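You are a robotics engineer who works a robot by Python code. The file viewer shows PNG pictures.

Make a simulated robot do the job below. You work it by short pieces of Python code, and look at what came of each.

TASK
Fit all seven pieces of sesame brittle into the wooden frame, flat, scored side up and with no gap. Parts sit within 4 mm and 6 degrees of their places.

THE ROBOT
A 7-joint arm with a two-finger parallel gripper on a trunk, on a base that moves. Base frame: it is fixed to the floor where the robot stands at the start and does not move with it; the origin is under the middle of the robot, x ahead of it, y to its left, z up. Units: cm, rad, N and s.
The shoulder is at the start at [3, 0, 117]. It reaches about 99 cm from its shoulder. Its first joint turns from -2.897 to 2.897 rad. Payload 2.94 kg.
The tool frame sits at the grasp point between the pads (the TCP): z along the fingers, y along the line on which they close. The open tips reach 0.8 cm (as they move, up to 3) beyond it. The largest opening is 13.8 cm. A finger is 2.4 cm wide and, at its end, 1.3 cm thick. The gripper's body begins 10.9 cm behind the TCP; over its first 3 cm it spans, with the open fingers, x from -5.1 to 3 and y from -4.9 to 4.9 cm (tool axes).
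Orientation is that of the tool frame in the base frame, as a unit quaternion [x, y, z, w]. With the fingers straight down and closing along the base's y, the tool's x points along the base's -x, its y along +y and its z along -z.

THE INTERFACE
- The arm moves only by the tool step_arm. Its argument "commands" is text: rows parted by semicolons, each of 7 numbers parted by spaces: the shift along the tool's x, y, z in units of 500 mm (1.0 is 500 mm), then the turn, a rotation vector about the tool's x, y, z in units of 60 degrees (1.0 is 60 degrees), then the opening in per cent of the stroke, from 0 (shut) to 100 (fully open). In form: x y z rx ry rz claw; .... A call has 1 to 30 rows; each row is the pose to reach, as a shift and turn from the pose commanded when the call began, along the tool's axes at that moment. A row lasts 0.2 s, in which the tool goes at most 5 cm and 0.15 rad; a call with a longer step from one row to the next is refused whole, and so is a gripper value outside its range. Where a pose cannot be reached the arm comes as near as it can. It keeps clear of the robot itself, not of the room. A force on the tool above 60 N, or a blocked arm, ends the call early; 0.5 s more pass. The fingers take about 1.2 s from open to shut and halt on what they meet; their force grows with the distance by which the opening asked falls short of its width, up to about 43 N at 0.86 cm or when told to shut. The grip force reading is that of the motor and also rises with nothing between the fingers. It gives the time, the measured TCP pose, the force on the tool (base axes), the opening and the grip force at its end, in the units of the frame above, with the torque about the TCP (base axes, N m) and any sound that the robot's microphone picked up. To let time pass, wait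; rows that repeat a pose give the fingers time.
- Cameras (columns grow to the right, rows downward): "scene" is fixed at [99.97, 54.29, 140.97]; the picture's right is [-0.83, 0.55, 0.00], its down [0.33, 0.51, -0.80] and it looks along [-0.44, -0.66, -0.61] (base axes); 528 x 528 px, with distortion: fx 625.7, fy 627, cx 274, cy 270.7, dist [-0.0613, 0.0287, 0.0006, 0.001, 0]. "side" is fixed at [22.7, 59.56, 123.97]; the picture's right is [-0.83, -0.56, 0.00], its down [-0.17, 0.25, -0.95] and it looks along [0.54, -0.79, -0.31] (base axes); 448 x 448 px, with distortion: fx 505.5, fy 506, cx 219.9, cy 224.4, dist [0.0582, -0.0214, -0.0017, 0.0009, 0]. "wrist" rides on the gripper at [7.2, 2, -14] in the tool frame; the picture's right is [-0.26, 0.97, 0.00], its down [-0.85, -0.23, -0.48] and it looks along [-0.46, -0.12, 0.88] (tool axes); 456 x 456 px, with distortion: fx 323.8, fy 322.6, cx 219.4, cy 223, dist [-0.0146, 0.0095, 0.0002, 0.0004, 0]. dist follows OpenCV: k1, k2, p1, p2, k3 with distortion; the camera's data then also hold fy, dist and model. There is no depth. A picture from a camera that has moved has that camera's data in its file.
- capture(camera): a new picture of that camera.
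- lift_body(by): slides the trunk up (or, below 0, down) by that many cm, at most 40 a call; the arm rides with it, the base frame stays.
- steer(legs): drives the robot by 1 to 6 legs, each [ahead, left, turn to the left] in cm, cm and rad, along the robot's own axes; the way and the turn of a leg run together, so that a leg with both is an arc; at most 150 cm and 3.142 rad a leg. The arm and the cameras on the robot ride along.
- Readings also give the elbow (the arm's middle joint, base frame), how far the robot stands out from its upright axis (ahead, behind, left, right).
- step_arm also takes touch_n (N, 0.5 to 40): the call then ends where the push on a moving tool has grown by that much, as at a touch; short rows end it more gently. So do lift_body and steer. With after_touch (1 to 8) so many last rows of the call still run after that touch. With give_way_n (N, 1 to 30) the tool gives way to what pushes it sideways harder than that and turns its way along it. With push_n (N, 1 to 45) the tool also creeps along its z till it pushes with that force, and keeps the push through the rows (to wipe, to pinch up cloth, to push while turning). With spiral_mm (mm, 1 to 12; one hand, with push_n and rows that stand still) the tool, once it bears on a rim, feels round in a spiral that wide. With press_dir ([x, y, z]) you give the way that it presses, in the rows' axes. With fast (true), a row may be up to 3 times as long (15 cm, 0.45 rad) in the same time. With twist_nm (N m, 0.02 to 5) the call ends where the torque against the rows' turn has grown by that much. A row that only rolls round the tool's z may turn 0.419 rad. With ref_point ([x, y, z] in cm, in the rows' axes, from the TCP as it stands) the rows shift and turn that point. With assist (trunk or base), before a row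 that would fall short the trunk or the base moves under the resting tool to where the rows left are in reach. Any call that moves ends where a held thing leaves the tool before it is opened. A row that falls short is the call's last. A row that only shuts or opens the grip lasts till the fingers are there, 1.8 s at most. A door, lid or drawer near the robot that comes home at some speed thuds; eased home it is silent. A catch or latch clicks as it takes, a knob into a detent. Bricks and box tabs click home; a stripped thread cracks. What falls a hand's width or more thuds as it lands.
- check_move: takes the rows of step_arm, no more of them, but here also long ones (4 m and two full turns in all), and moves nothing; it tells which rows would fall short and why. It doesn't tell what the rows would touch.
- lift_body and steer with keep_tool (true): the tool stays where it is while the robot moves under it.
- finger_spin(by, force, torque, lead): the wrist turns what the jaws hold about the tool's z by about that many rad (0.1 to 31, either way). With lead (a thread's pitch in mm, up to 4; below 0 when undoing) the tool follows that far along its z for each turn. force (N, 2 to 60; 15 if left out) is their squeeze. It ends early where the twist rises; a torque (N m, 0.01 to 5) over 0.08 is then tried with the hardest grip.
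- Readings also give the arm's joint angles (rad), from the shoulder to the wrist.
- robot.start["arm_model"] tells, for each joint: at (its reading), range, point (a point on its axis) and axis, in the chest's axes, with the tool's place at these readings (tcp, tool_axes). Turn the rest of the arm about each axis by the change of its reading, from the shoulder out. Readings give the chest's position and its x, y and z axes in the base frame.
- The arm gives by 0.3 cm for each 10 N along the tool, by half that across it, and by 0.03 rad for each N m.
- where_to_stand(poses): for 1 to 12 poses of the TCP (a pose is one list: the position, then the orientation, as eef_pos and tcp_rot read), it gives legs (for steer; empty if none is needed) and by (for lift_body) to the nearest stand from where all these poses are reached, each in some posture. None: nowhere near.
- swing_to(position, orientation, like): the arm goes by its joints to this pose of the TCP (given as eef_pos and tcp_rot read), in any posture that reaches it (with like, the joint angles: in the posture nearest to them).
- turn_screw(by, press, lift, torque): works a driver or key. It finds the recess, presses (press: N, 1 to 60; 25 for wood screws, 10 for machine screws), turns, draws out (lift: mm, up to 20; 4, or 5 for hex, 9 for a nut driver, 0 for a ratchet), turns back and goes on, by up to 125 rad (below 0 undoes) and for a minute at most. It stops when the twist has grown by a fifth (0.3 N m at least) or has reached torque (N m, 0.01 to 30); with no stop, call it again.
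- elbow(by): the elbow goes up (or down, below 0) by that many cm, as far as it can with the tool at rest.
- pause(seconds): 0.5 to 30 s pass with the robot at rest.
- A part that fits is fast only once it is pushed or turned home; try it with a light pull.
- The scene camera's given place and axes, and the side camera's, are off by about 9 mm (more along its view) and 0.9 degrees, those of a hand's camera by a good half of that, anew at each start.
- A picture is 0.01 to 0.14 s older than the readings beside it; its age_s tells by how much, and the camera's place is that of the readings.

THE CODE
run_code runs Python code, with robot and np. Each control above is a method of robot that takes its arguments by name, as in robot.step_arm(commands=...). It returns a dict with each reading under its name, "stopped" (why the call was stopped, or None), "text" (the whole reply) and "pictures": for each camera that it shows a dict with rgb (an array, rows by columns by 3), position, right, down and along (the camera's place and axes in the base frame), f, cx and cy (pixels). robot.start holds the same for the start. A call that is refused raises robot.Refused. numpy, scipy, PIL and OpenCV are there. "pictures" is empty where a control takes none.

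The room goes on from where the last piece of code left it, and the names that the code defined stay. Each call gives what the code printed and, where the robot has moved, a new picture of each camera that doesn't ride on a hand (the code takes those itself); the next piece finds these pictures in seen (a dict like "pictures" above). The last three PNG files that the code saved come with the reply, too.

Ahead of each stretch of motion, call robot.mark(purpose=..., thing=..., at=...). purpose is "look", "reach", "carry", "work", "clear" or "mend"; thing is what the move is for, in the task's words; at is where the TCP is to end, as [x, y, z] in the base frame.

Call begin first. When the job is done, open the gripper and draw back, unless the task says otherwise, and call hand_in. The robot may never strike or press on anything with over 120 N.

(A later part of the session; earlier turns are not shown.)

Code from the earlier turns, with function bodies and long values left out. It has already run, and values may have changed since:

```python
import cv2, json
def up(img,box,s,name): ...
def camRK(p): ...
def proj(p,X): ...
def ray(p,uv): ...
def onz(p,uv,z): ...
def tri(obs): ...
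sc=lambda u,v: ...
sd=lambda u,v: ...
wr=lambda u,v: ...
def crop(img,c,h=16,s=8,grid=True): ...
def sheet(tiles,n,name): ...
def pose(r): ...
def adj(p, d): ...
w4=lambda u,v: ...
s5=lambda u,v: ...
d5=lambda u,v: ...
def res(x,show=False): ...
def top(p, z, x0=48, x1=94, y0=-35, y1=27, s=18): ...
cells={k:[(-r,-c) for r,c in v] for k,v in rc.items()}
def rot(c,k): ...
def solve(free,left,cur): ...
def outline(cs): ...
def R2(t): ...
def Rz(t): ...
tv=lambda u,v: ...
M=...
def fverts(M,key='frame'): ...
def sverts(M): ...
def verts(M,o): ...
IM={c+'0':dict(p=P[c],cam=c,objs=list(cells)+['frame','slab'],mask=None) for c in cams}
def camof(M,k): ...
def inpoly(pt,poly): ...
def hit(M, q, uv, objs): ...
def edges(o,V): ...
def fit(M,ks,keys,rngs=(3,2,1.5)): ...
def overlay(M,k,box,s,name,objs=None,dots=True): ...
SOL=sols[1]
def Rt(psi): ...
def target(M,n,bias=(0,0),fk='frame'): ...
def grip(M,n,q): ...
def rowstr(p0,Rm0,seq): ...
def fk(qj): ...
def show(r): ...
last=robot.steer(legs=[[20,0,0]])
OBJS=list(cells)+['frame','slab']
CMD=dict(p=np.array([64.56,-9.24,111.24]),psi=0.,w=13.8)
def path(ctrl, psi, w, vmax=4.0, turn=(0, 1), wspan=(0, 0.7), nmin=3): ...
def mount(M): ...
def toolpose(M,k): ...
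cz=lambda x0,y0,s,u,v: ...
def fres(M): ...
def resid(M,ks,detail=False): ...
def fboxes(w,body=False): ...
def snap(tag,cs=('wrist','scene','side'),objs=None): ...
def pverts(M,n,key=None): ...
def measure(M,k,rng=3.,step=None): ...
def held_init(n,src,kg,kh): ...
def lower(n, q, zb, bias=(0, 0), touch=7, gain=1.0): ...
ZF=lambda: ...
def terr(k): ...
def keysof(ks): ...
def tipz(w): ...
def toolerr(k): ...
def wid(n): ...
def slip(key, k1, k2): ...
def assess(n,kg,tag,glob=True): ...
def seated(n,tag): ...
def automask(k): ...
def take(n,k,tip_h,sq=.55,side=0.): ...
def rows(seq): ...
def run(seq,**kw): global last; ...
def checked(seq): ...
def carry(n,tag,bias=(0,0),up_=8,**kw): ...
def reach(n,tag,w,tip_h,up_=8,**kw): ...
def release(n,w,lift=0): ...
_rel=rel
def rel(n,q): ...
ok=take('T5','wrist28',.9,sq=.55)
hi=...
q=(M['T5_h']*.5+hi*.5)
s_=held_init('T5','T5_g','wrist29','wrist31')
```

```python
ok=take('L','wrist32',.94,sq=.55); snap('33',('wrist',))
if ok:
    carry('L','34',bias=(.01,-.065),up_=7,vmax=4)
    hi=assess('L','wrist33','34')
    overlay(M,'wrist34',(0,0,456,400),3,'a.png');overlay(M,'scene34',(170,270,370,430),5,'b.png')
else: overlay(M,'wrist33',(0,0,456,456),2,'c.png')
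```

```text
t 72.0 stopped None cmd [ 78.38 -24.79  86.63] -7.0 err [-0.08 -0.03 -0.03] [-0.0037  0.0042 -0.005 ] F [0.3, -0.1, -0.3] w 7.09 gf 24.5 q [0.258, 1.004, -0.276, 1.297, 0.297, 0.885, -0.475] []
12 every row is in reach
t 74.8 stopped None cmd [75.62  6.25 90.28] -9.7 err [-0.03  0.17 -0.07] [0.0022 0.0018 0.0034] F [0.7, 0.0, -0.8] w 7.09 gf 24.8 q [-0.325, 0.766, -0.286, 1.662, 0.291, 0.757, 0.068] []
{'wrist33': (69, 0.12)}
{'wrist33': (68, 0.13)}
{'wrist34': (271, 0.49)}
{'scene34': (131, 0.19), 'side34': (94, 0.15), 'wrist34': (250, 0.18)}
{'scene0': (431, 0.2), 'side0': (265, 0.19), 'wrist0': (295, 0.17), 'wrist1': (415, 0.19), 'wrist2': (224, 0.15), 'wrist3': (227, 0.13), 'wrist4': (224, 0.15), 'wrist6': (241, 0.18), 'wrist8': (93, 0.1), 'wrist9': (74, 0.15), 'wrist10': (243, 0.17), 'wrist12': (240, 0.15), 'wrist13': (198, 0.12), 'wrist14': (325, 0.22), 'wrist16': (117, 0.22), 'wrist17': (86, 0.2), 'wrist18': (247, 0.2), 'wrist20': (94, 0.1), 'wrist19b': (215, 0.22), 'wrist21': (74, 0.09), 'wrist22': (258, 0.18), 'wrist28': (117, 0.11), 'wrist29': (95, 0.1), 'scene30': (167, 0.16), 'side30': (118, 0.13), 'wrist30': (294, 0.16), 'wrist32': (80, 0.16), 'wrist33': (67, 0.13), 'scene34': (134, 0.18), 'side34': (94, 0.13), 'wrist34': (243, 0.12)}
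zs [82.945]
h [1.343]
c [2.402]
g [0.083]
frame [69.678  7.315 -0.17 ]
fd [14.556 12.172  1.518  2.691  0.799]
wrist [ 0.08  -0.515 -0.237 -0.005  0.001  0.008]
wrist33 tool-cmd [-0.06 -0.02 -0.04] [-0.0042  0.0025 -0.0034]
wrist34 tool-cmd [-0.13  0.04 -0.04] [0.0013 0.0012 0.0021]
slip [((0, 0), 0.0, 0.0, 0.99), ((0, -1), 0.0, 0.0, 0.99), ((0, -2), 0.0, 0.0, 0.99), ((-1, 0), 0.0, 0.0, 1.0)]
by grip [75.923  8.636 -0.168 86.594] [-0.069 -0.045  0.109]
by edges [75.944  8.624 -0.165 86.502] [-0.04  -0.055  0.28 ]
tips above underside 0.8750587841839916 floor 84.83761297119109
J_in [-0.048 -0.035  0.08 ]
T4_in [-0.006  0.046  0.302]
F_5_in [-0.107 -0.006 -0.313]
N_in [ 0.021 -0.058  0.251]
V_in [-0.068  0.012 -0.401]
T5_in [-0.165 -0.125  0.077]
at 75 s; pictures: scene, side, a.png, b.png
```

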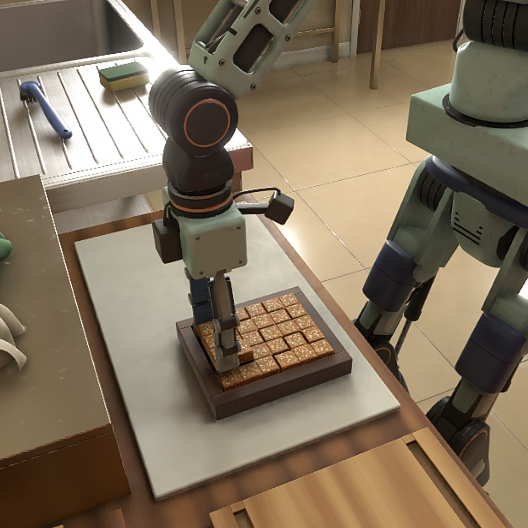

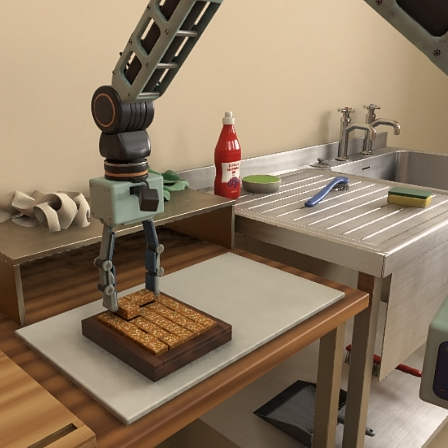

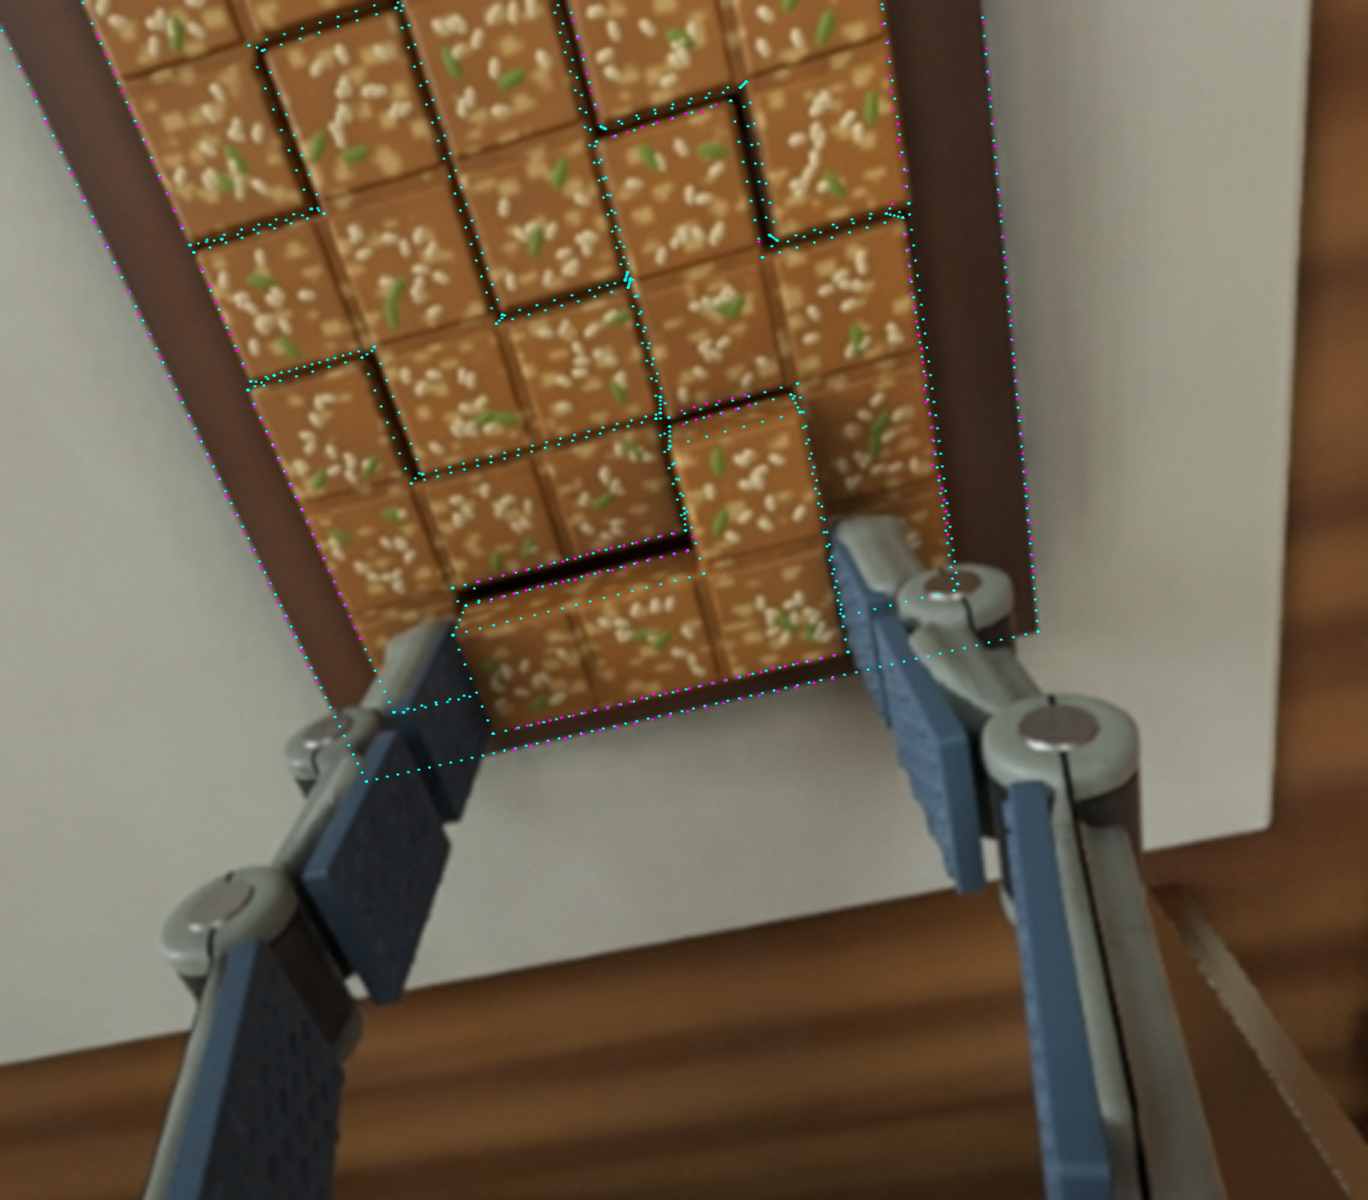

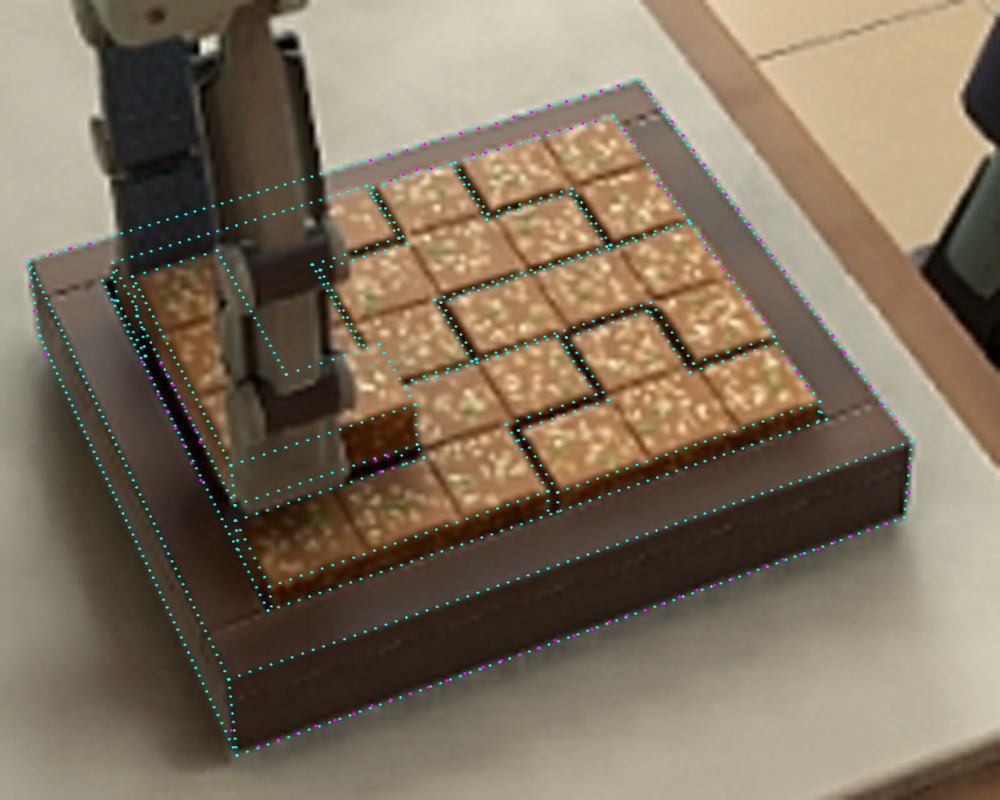

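```python
q=(M['L_h']*.5+hi*.5); q[3]=hi[3]
lower('L',q,q[3]-(CMD['p'][2]-89.22),bias=(0,-.07),gain=.45,touch=7)
DROP=.78
seated('L','35'); print(slip('L_g','wrist33','wrist35'), last['torque'])
s_=held_init('L','L_g','wrist33','wrist35'); print(rel('L',s_),s_[3]-ZF())
```

```text
shift [ 0.022 -0.014 -1.061] turn -0.09
t 76.0 stopped None cmd [75.64  6.24 89.22] -9.8 err [-0.18 -0.03  0.09] [0.0002 0.002  0.005 ] F [-1.0, -0.6, 1.6] w 7.09 gf 25.2 q [-0.321, 0.784, -0.281, 1.662, 0.295, 0.74, 0.066] []
{'wrist35': (225, 0.19)}
{'scene35': (122, 0.2), 'side35': (88, 0.14), 'wrist35': (202, 0.1)}
[-0.041 -0.093  0.318] above floor 0.7704692791218832
wrist35 tool-cmd [-0.13  0.01  0.09] [0.0002 0.0014 0.0043]
[((0, 0), 0.0, 0.0, 0.99), ((0, -1), 0.0, 0.0, 0.99), ((0, -2), 0.0, 0.0, 0.99), ((-1, 0), 0.0, 0.0, 1.0)] [-0.09, 0.01, 0.0]
[-0.04704674 -0.08826947  0.14284647] 0.8273311289941461
at 76 s; pictures: scene, side, a.png, b.png
```

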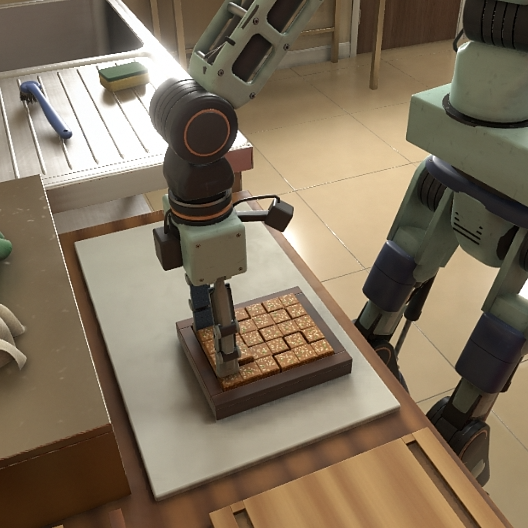

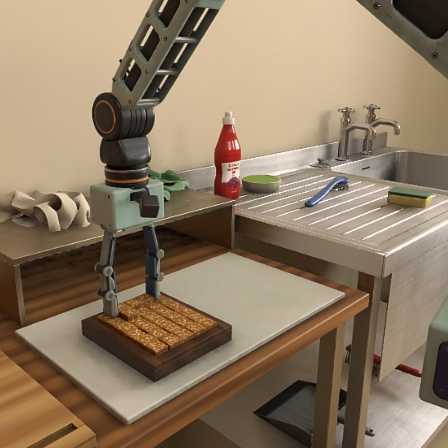

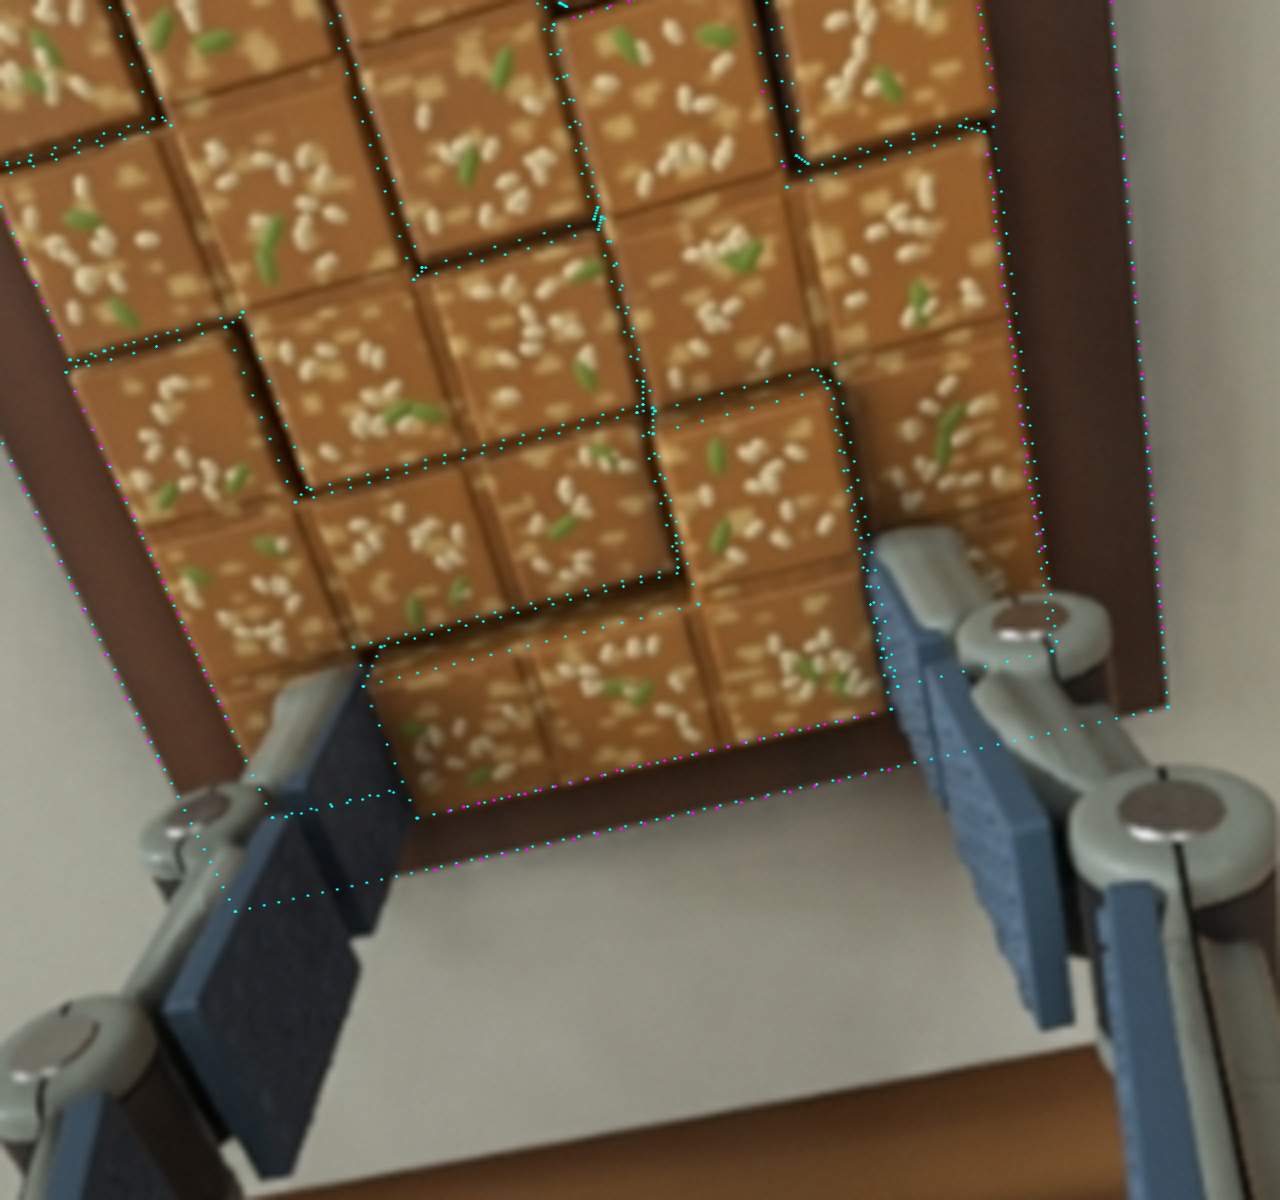

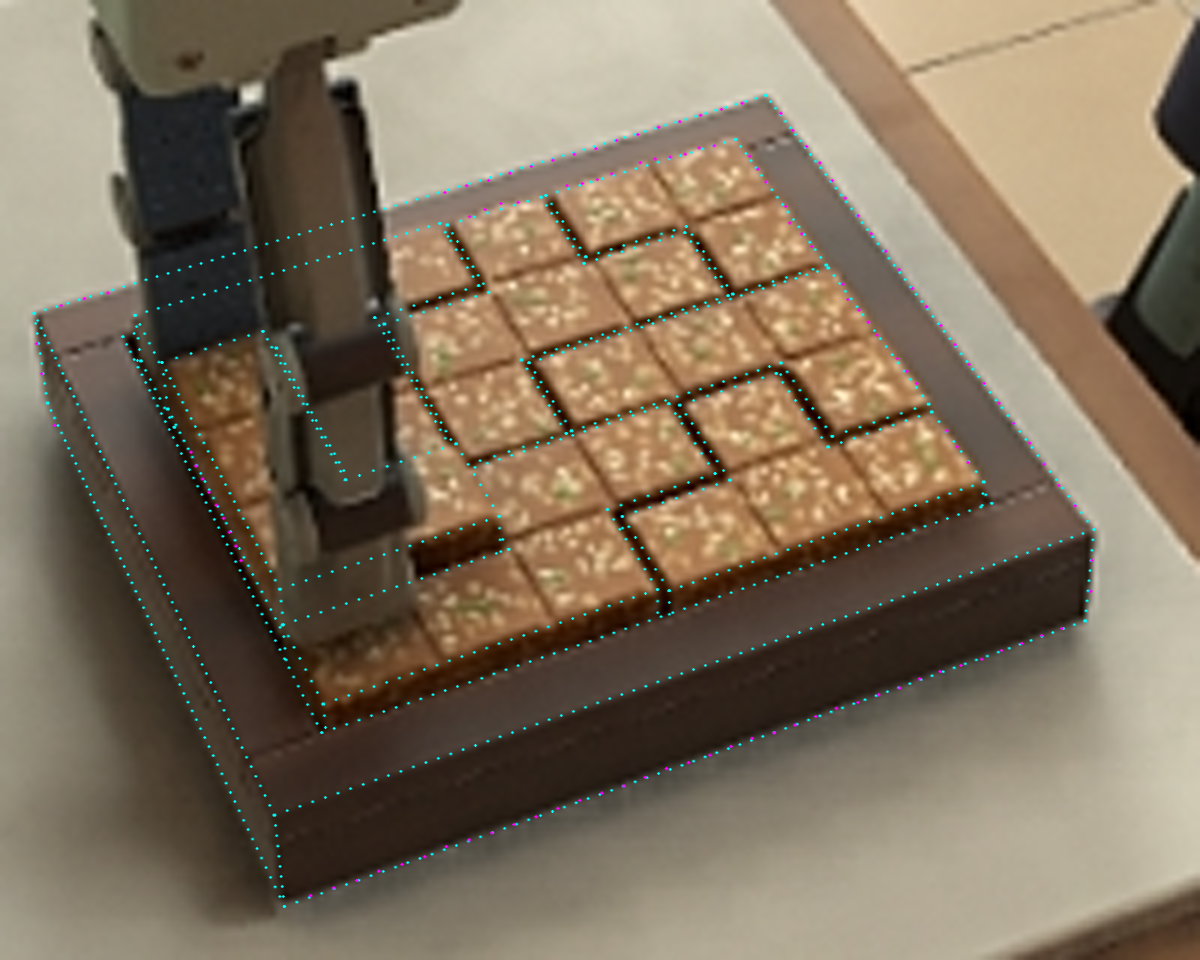

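```python
release('L',7.8,.13)
snap('36')
fit(M,['wrist36'],['n_wrist36'],(4,2)); terr('wrist36')
overlay(M,'wrist36',(60,40,380,340),4,'a.png');overlay(M,'scene36',(170,270,370,430),6,'b.png'); up(IM['side36']['p']['rgb'],(70,270,250,390),6,'c.png')
```

```text
t 76.6 stopped None cmd [75.64  6.24 89.35] -9.8 err [-0.19 -0.04 -0.05] [0.0002 0.002  0.005 ] F [0.6, 0.4, -1.2] w 7.8 gf 0.1 q [-0.323, 0.784, -0.281, 1.663, 0.295, 0.74, 0.066] []
{'wrist36': (201, 0.12)}
wrist36 tool-cmd [-0.15  0.01 -0.06] [-0.0005  0.001   0.0038]
at 77 s; pictures: scene, side, a.png, b.png, c.png
```

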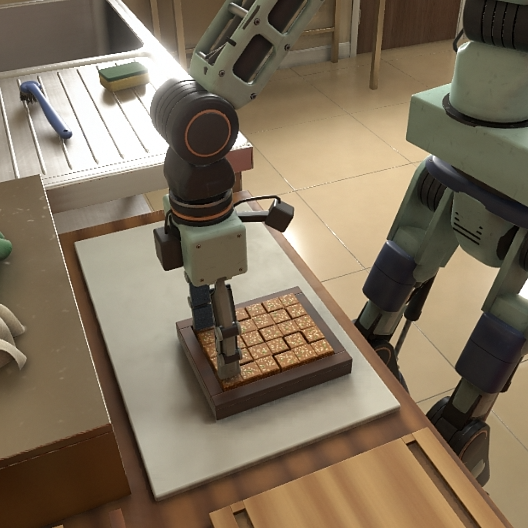

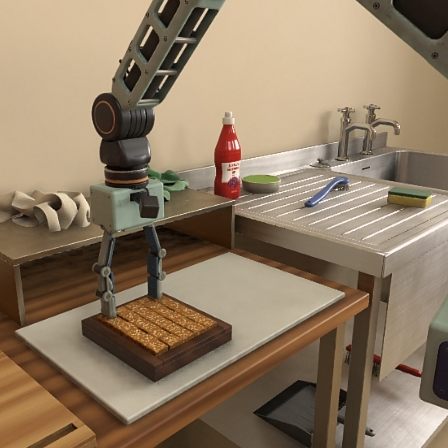

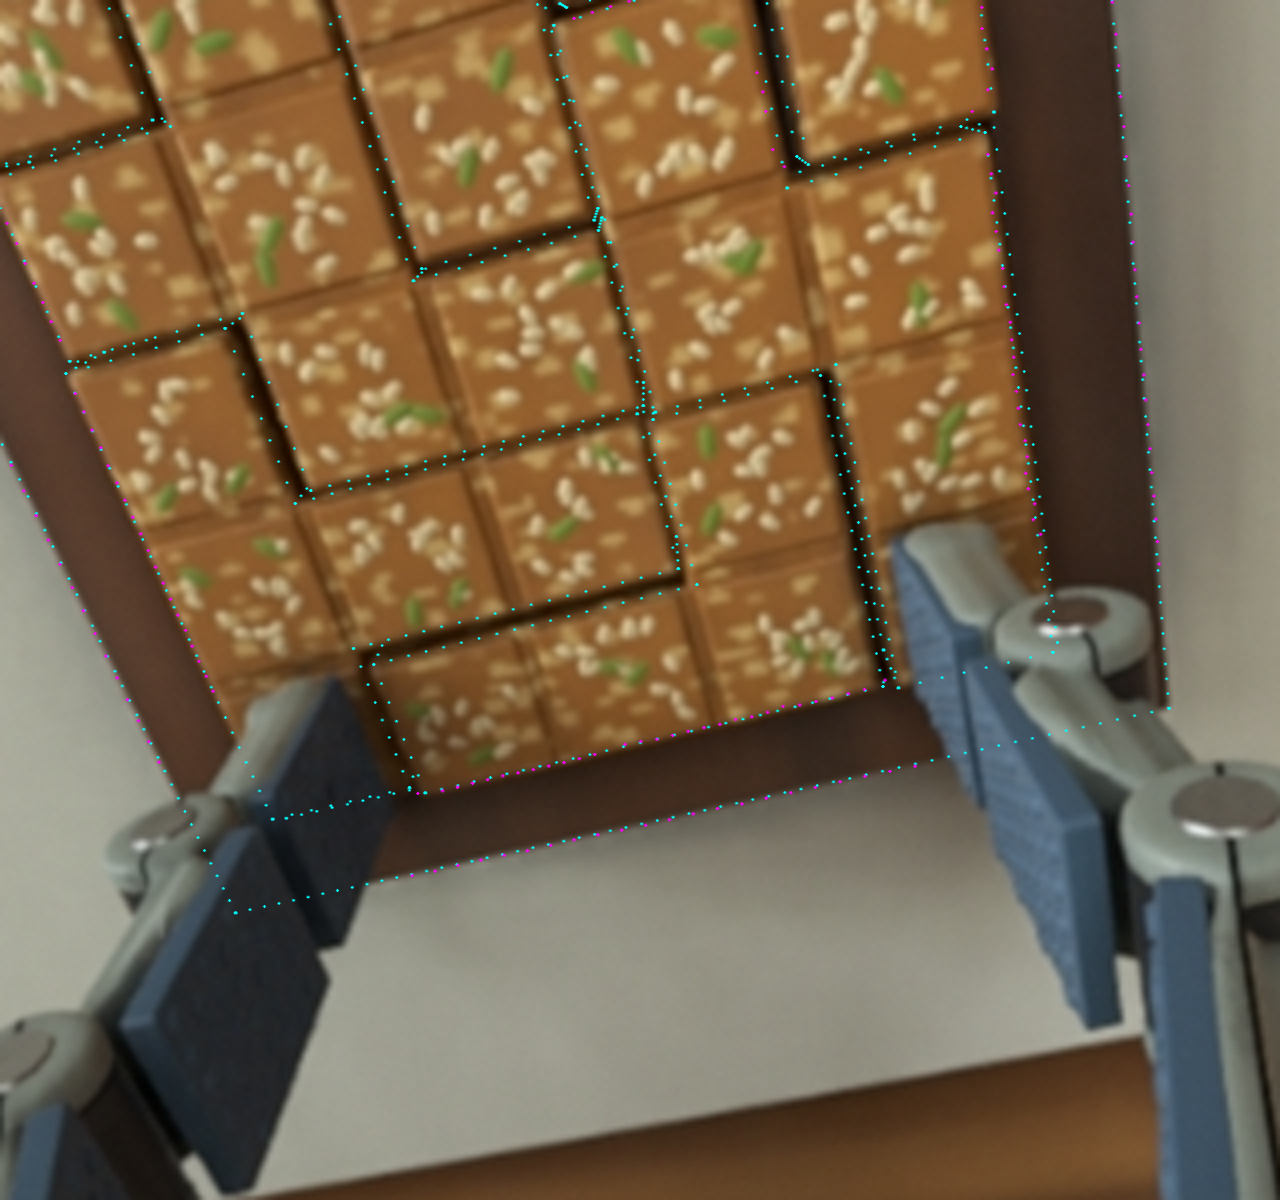

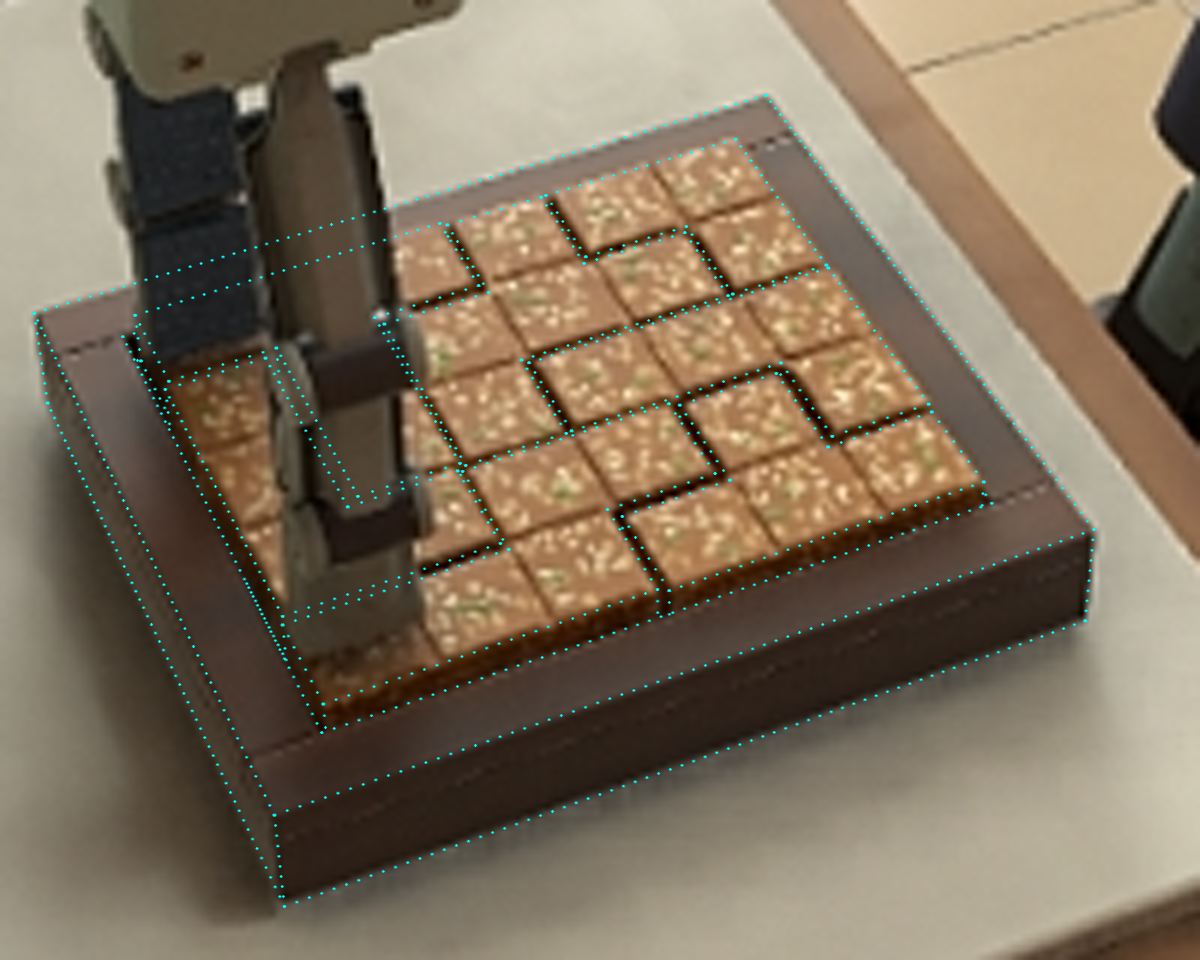

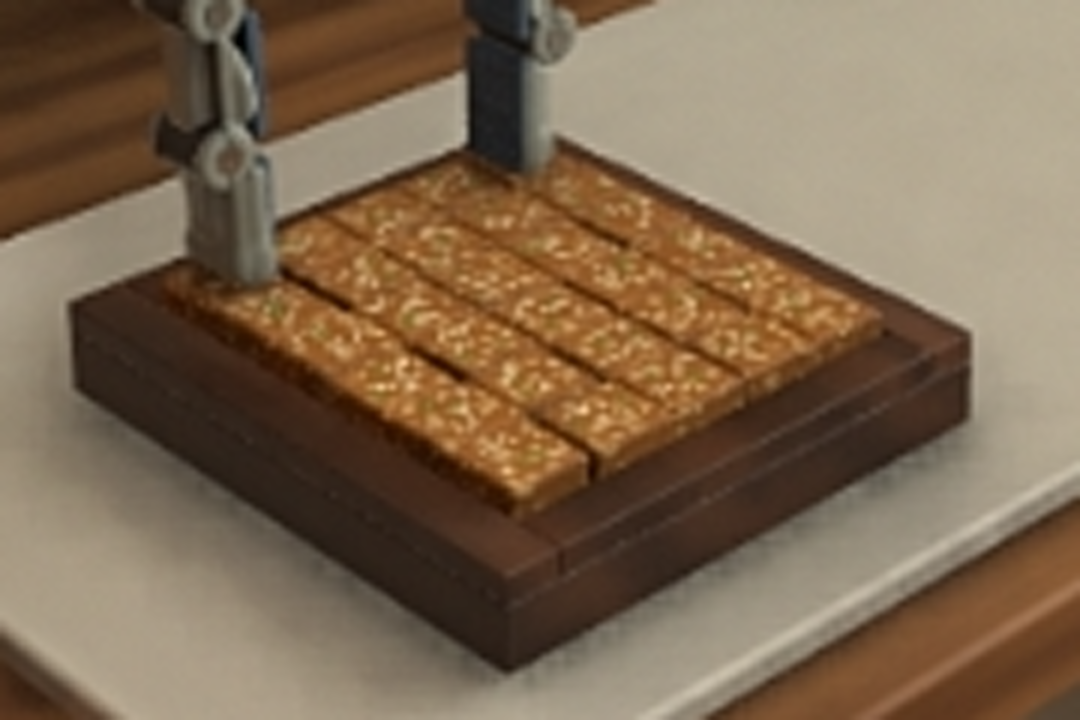

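```python
c0=CMD['p'].copy(); end=np.array([66.,3.,106.])
robot.mark(purpose='clear',thing='wooden frame with the sesame brittle',at=end.tolist())
seq=path([c0+[0,0,9],end],CMD['psi'],13.8,vmax=3.5,wspan=(.1,.8)); checked(seq); run(seq)
snap('37')
fit(M,['wrist37'],['n_wrist37'],(4,2))
fit(M,['wrist37','scene37','side37','wrist36'],['n_wrist37','n_wrist36'],(1.5,))
for o in OBJS:
    if o.endswith('_in'): print(o,rel(o,M[o]).round(2))
# top views in the frame's axes at the height of the seated tops, with the ideal outlines
def ftop(k,s=34):
    f=M['frame']; z=ZF()+M['h'][0]
    ys=8.5-np.arange(17*s)/s; xs=9.5-np.arange(19*s)/s; Y,X=np.meshgrid(ys,xs)
    W=np.c_[X.ravel(),Y.ravel()]@R2(f[2]).T+f[:2]; q=camof(M,k)
    uv=proj(q,np.c_[W,np.full(len(W),z)]).astype(np.float32)
    im=cv2.remap(q['rgb'],uv[:,0].reshape(X.shape),uv[:,1].reshape(X.shape),cv2.INTER_CUBIC)
    for n in cells:
        v,_=outline(list(SOL[n][3])); v=(v-[2.5,2])*2.4
        for x,y in v: cv2.circle(im,(int(round((8.5-y)*s)),int(round((9.5-x)*s))),2,(0,255,255),-1)
    return im
sheet([ftop('wrist37'),ftop('scene37'),ftop('side37')],3,'a.png')
up(IM['side37']['p']['rgb'],(70,270,250,390),6,'b.png')
up(IM['wrist37']['p']['rgb'],(0,0,456,456),2,'c.png')
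```

```text
8 every row is in reach
t 78.6 stopped None cmd [ 66.   3. 106.] -9.8 err [-0.08 -0.1  -0.03] [ 0.0038 -0.0023 -0.0032] F [0.2, 0.3, 0.1] w 13.77 gf 0.0 q [-0.433, 0.281, -0.424, 1.939, 0.145, 0.949, 0.113] []
{'wrist37': (178, 0.18)}
{'wrist37': (179, 0.19), 'scene37': (145, 0.2), 'side37': (80, 0.13), 'wrist36': (198, 0.12)}
J_in [-0.05 -0.03  0.08]
T4_in [-0.01  0.05  0.3 ]
F_5_in [-0.11 -0.01 -0.31]
N_in [ 0.02 -0.06  0.25]
V_in [-0.07  0.01 -0.4 ]
T5_in [-0.17 -0.12  0.08]
L_in [-0.04 -0.09  0.32]
at 79 s; pictures: scene, side, a.png, b.png, c.png
```

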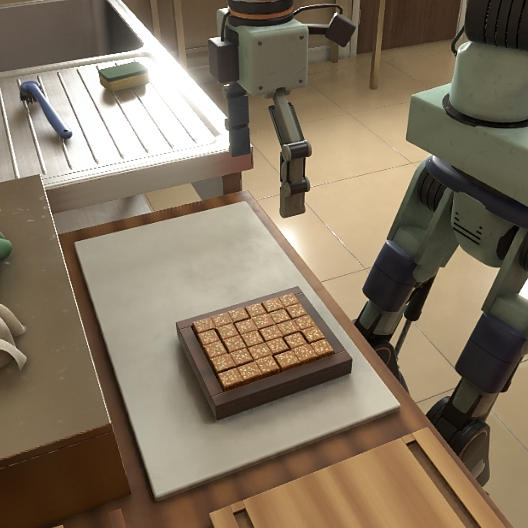

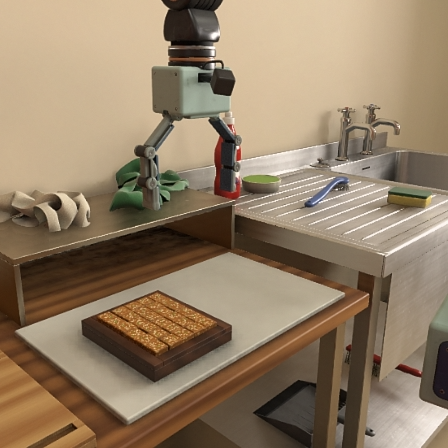

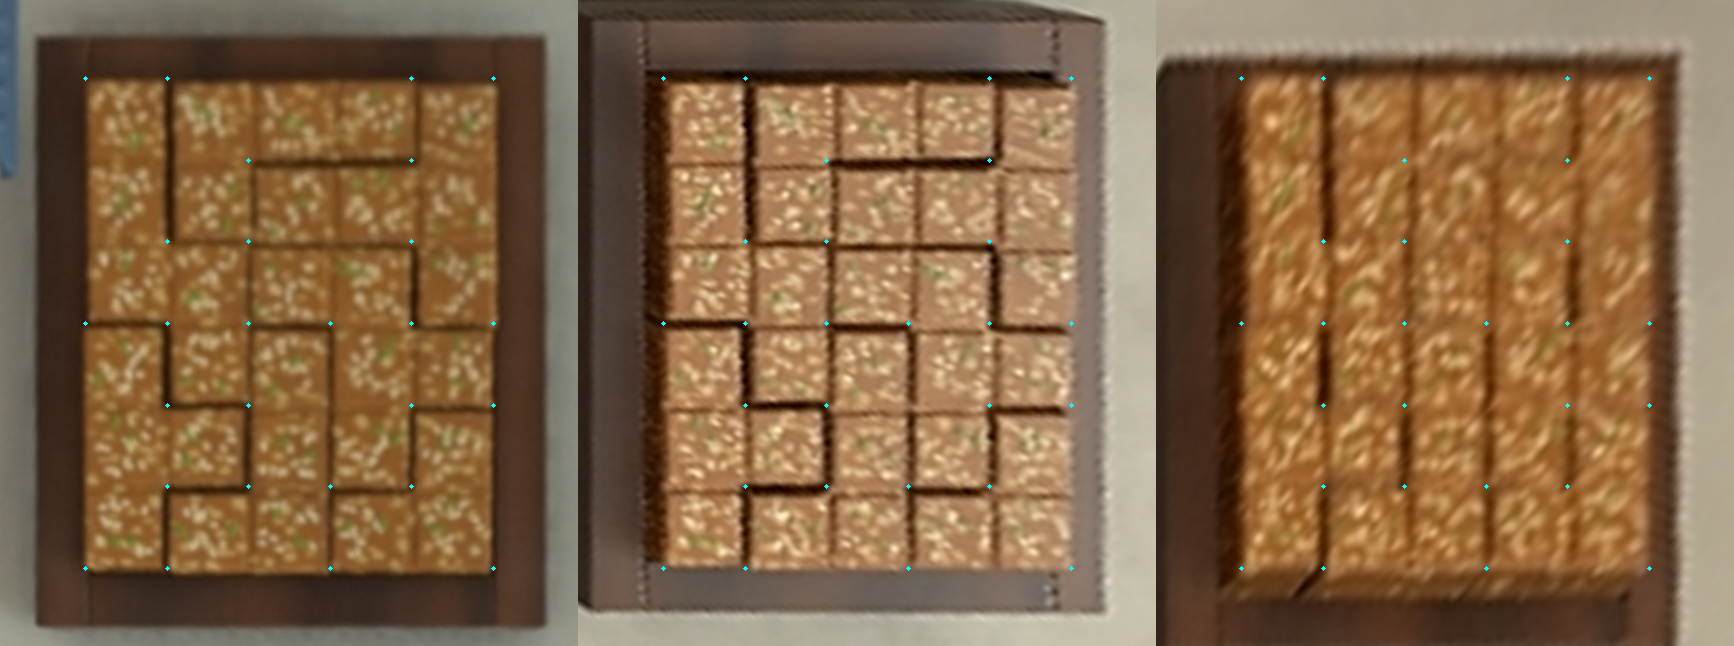

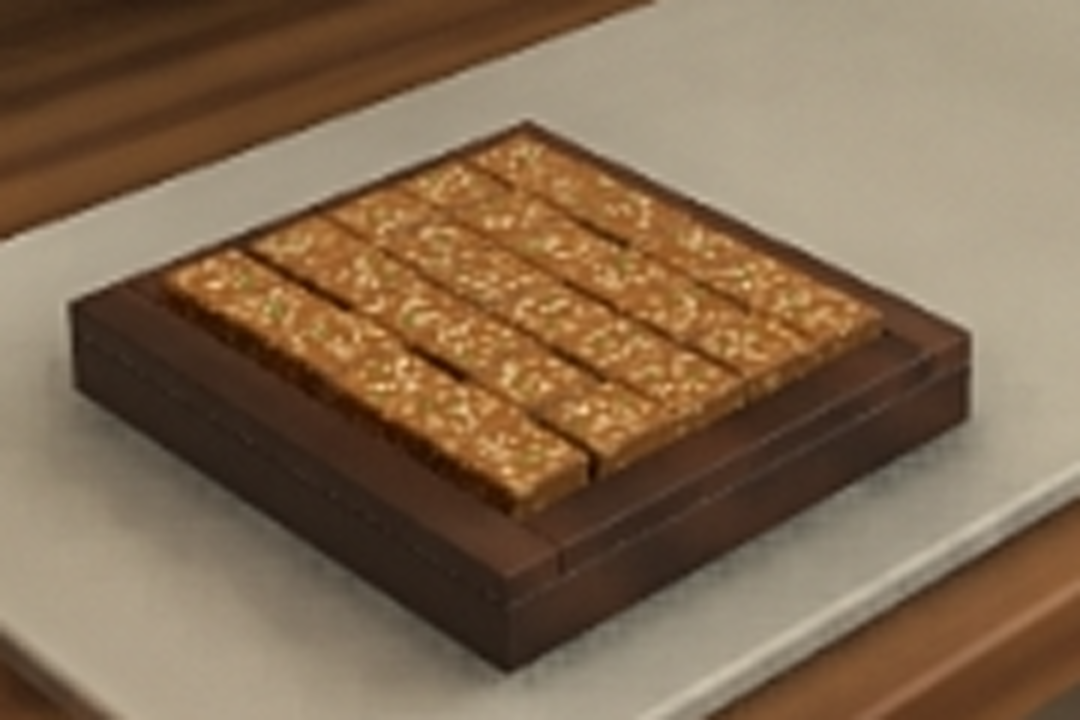

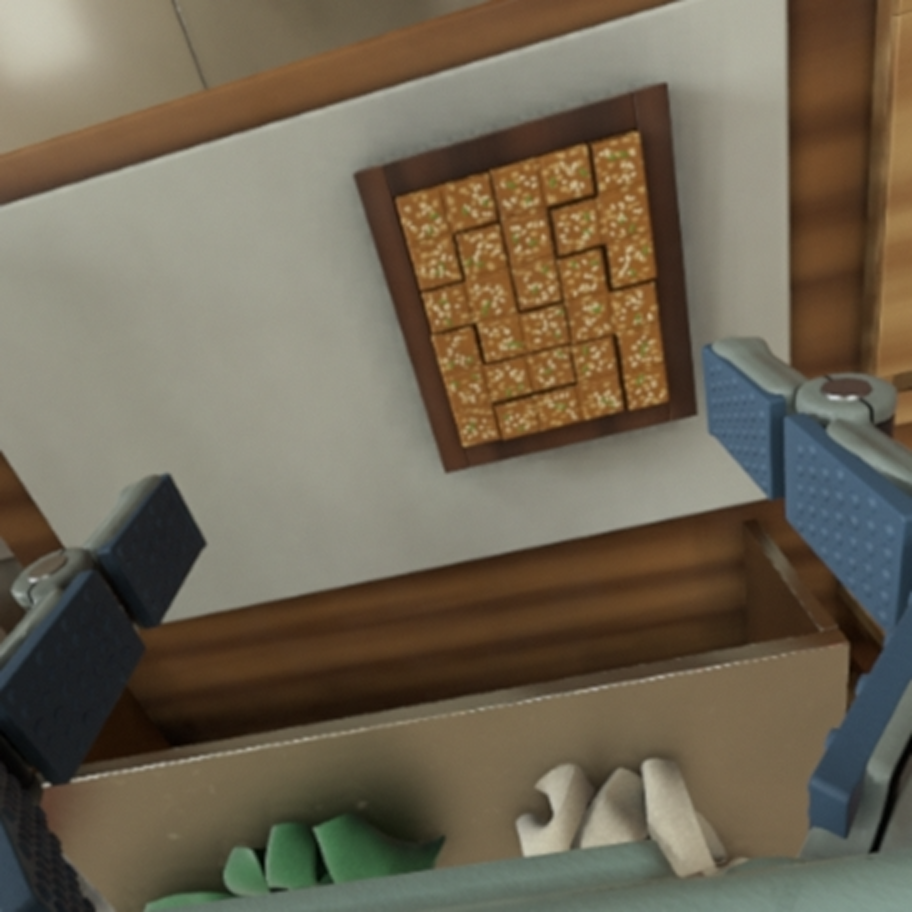

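Request:
hand_in()

```text
Handed in.
```

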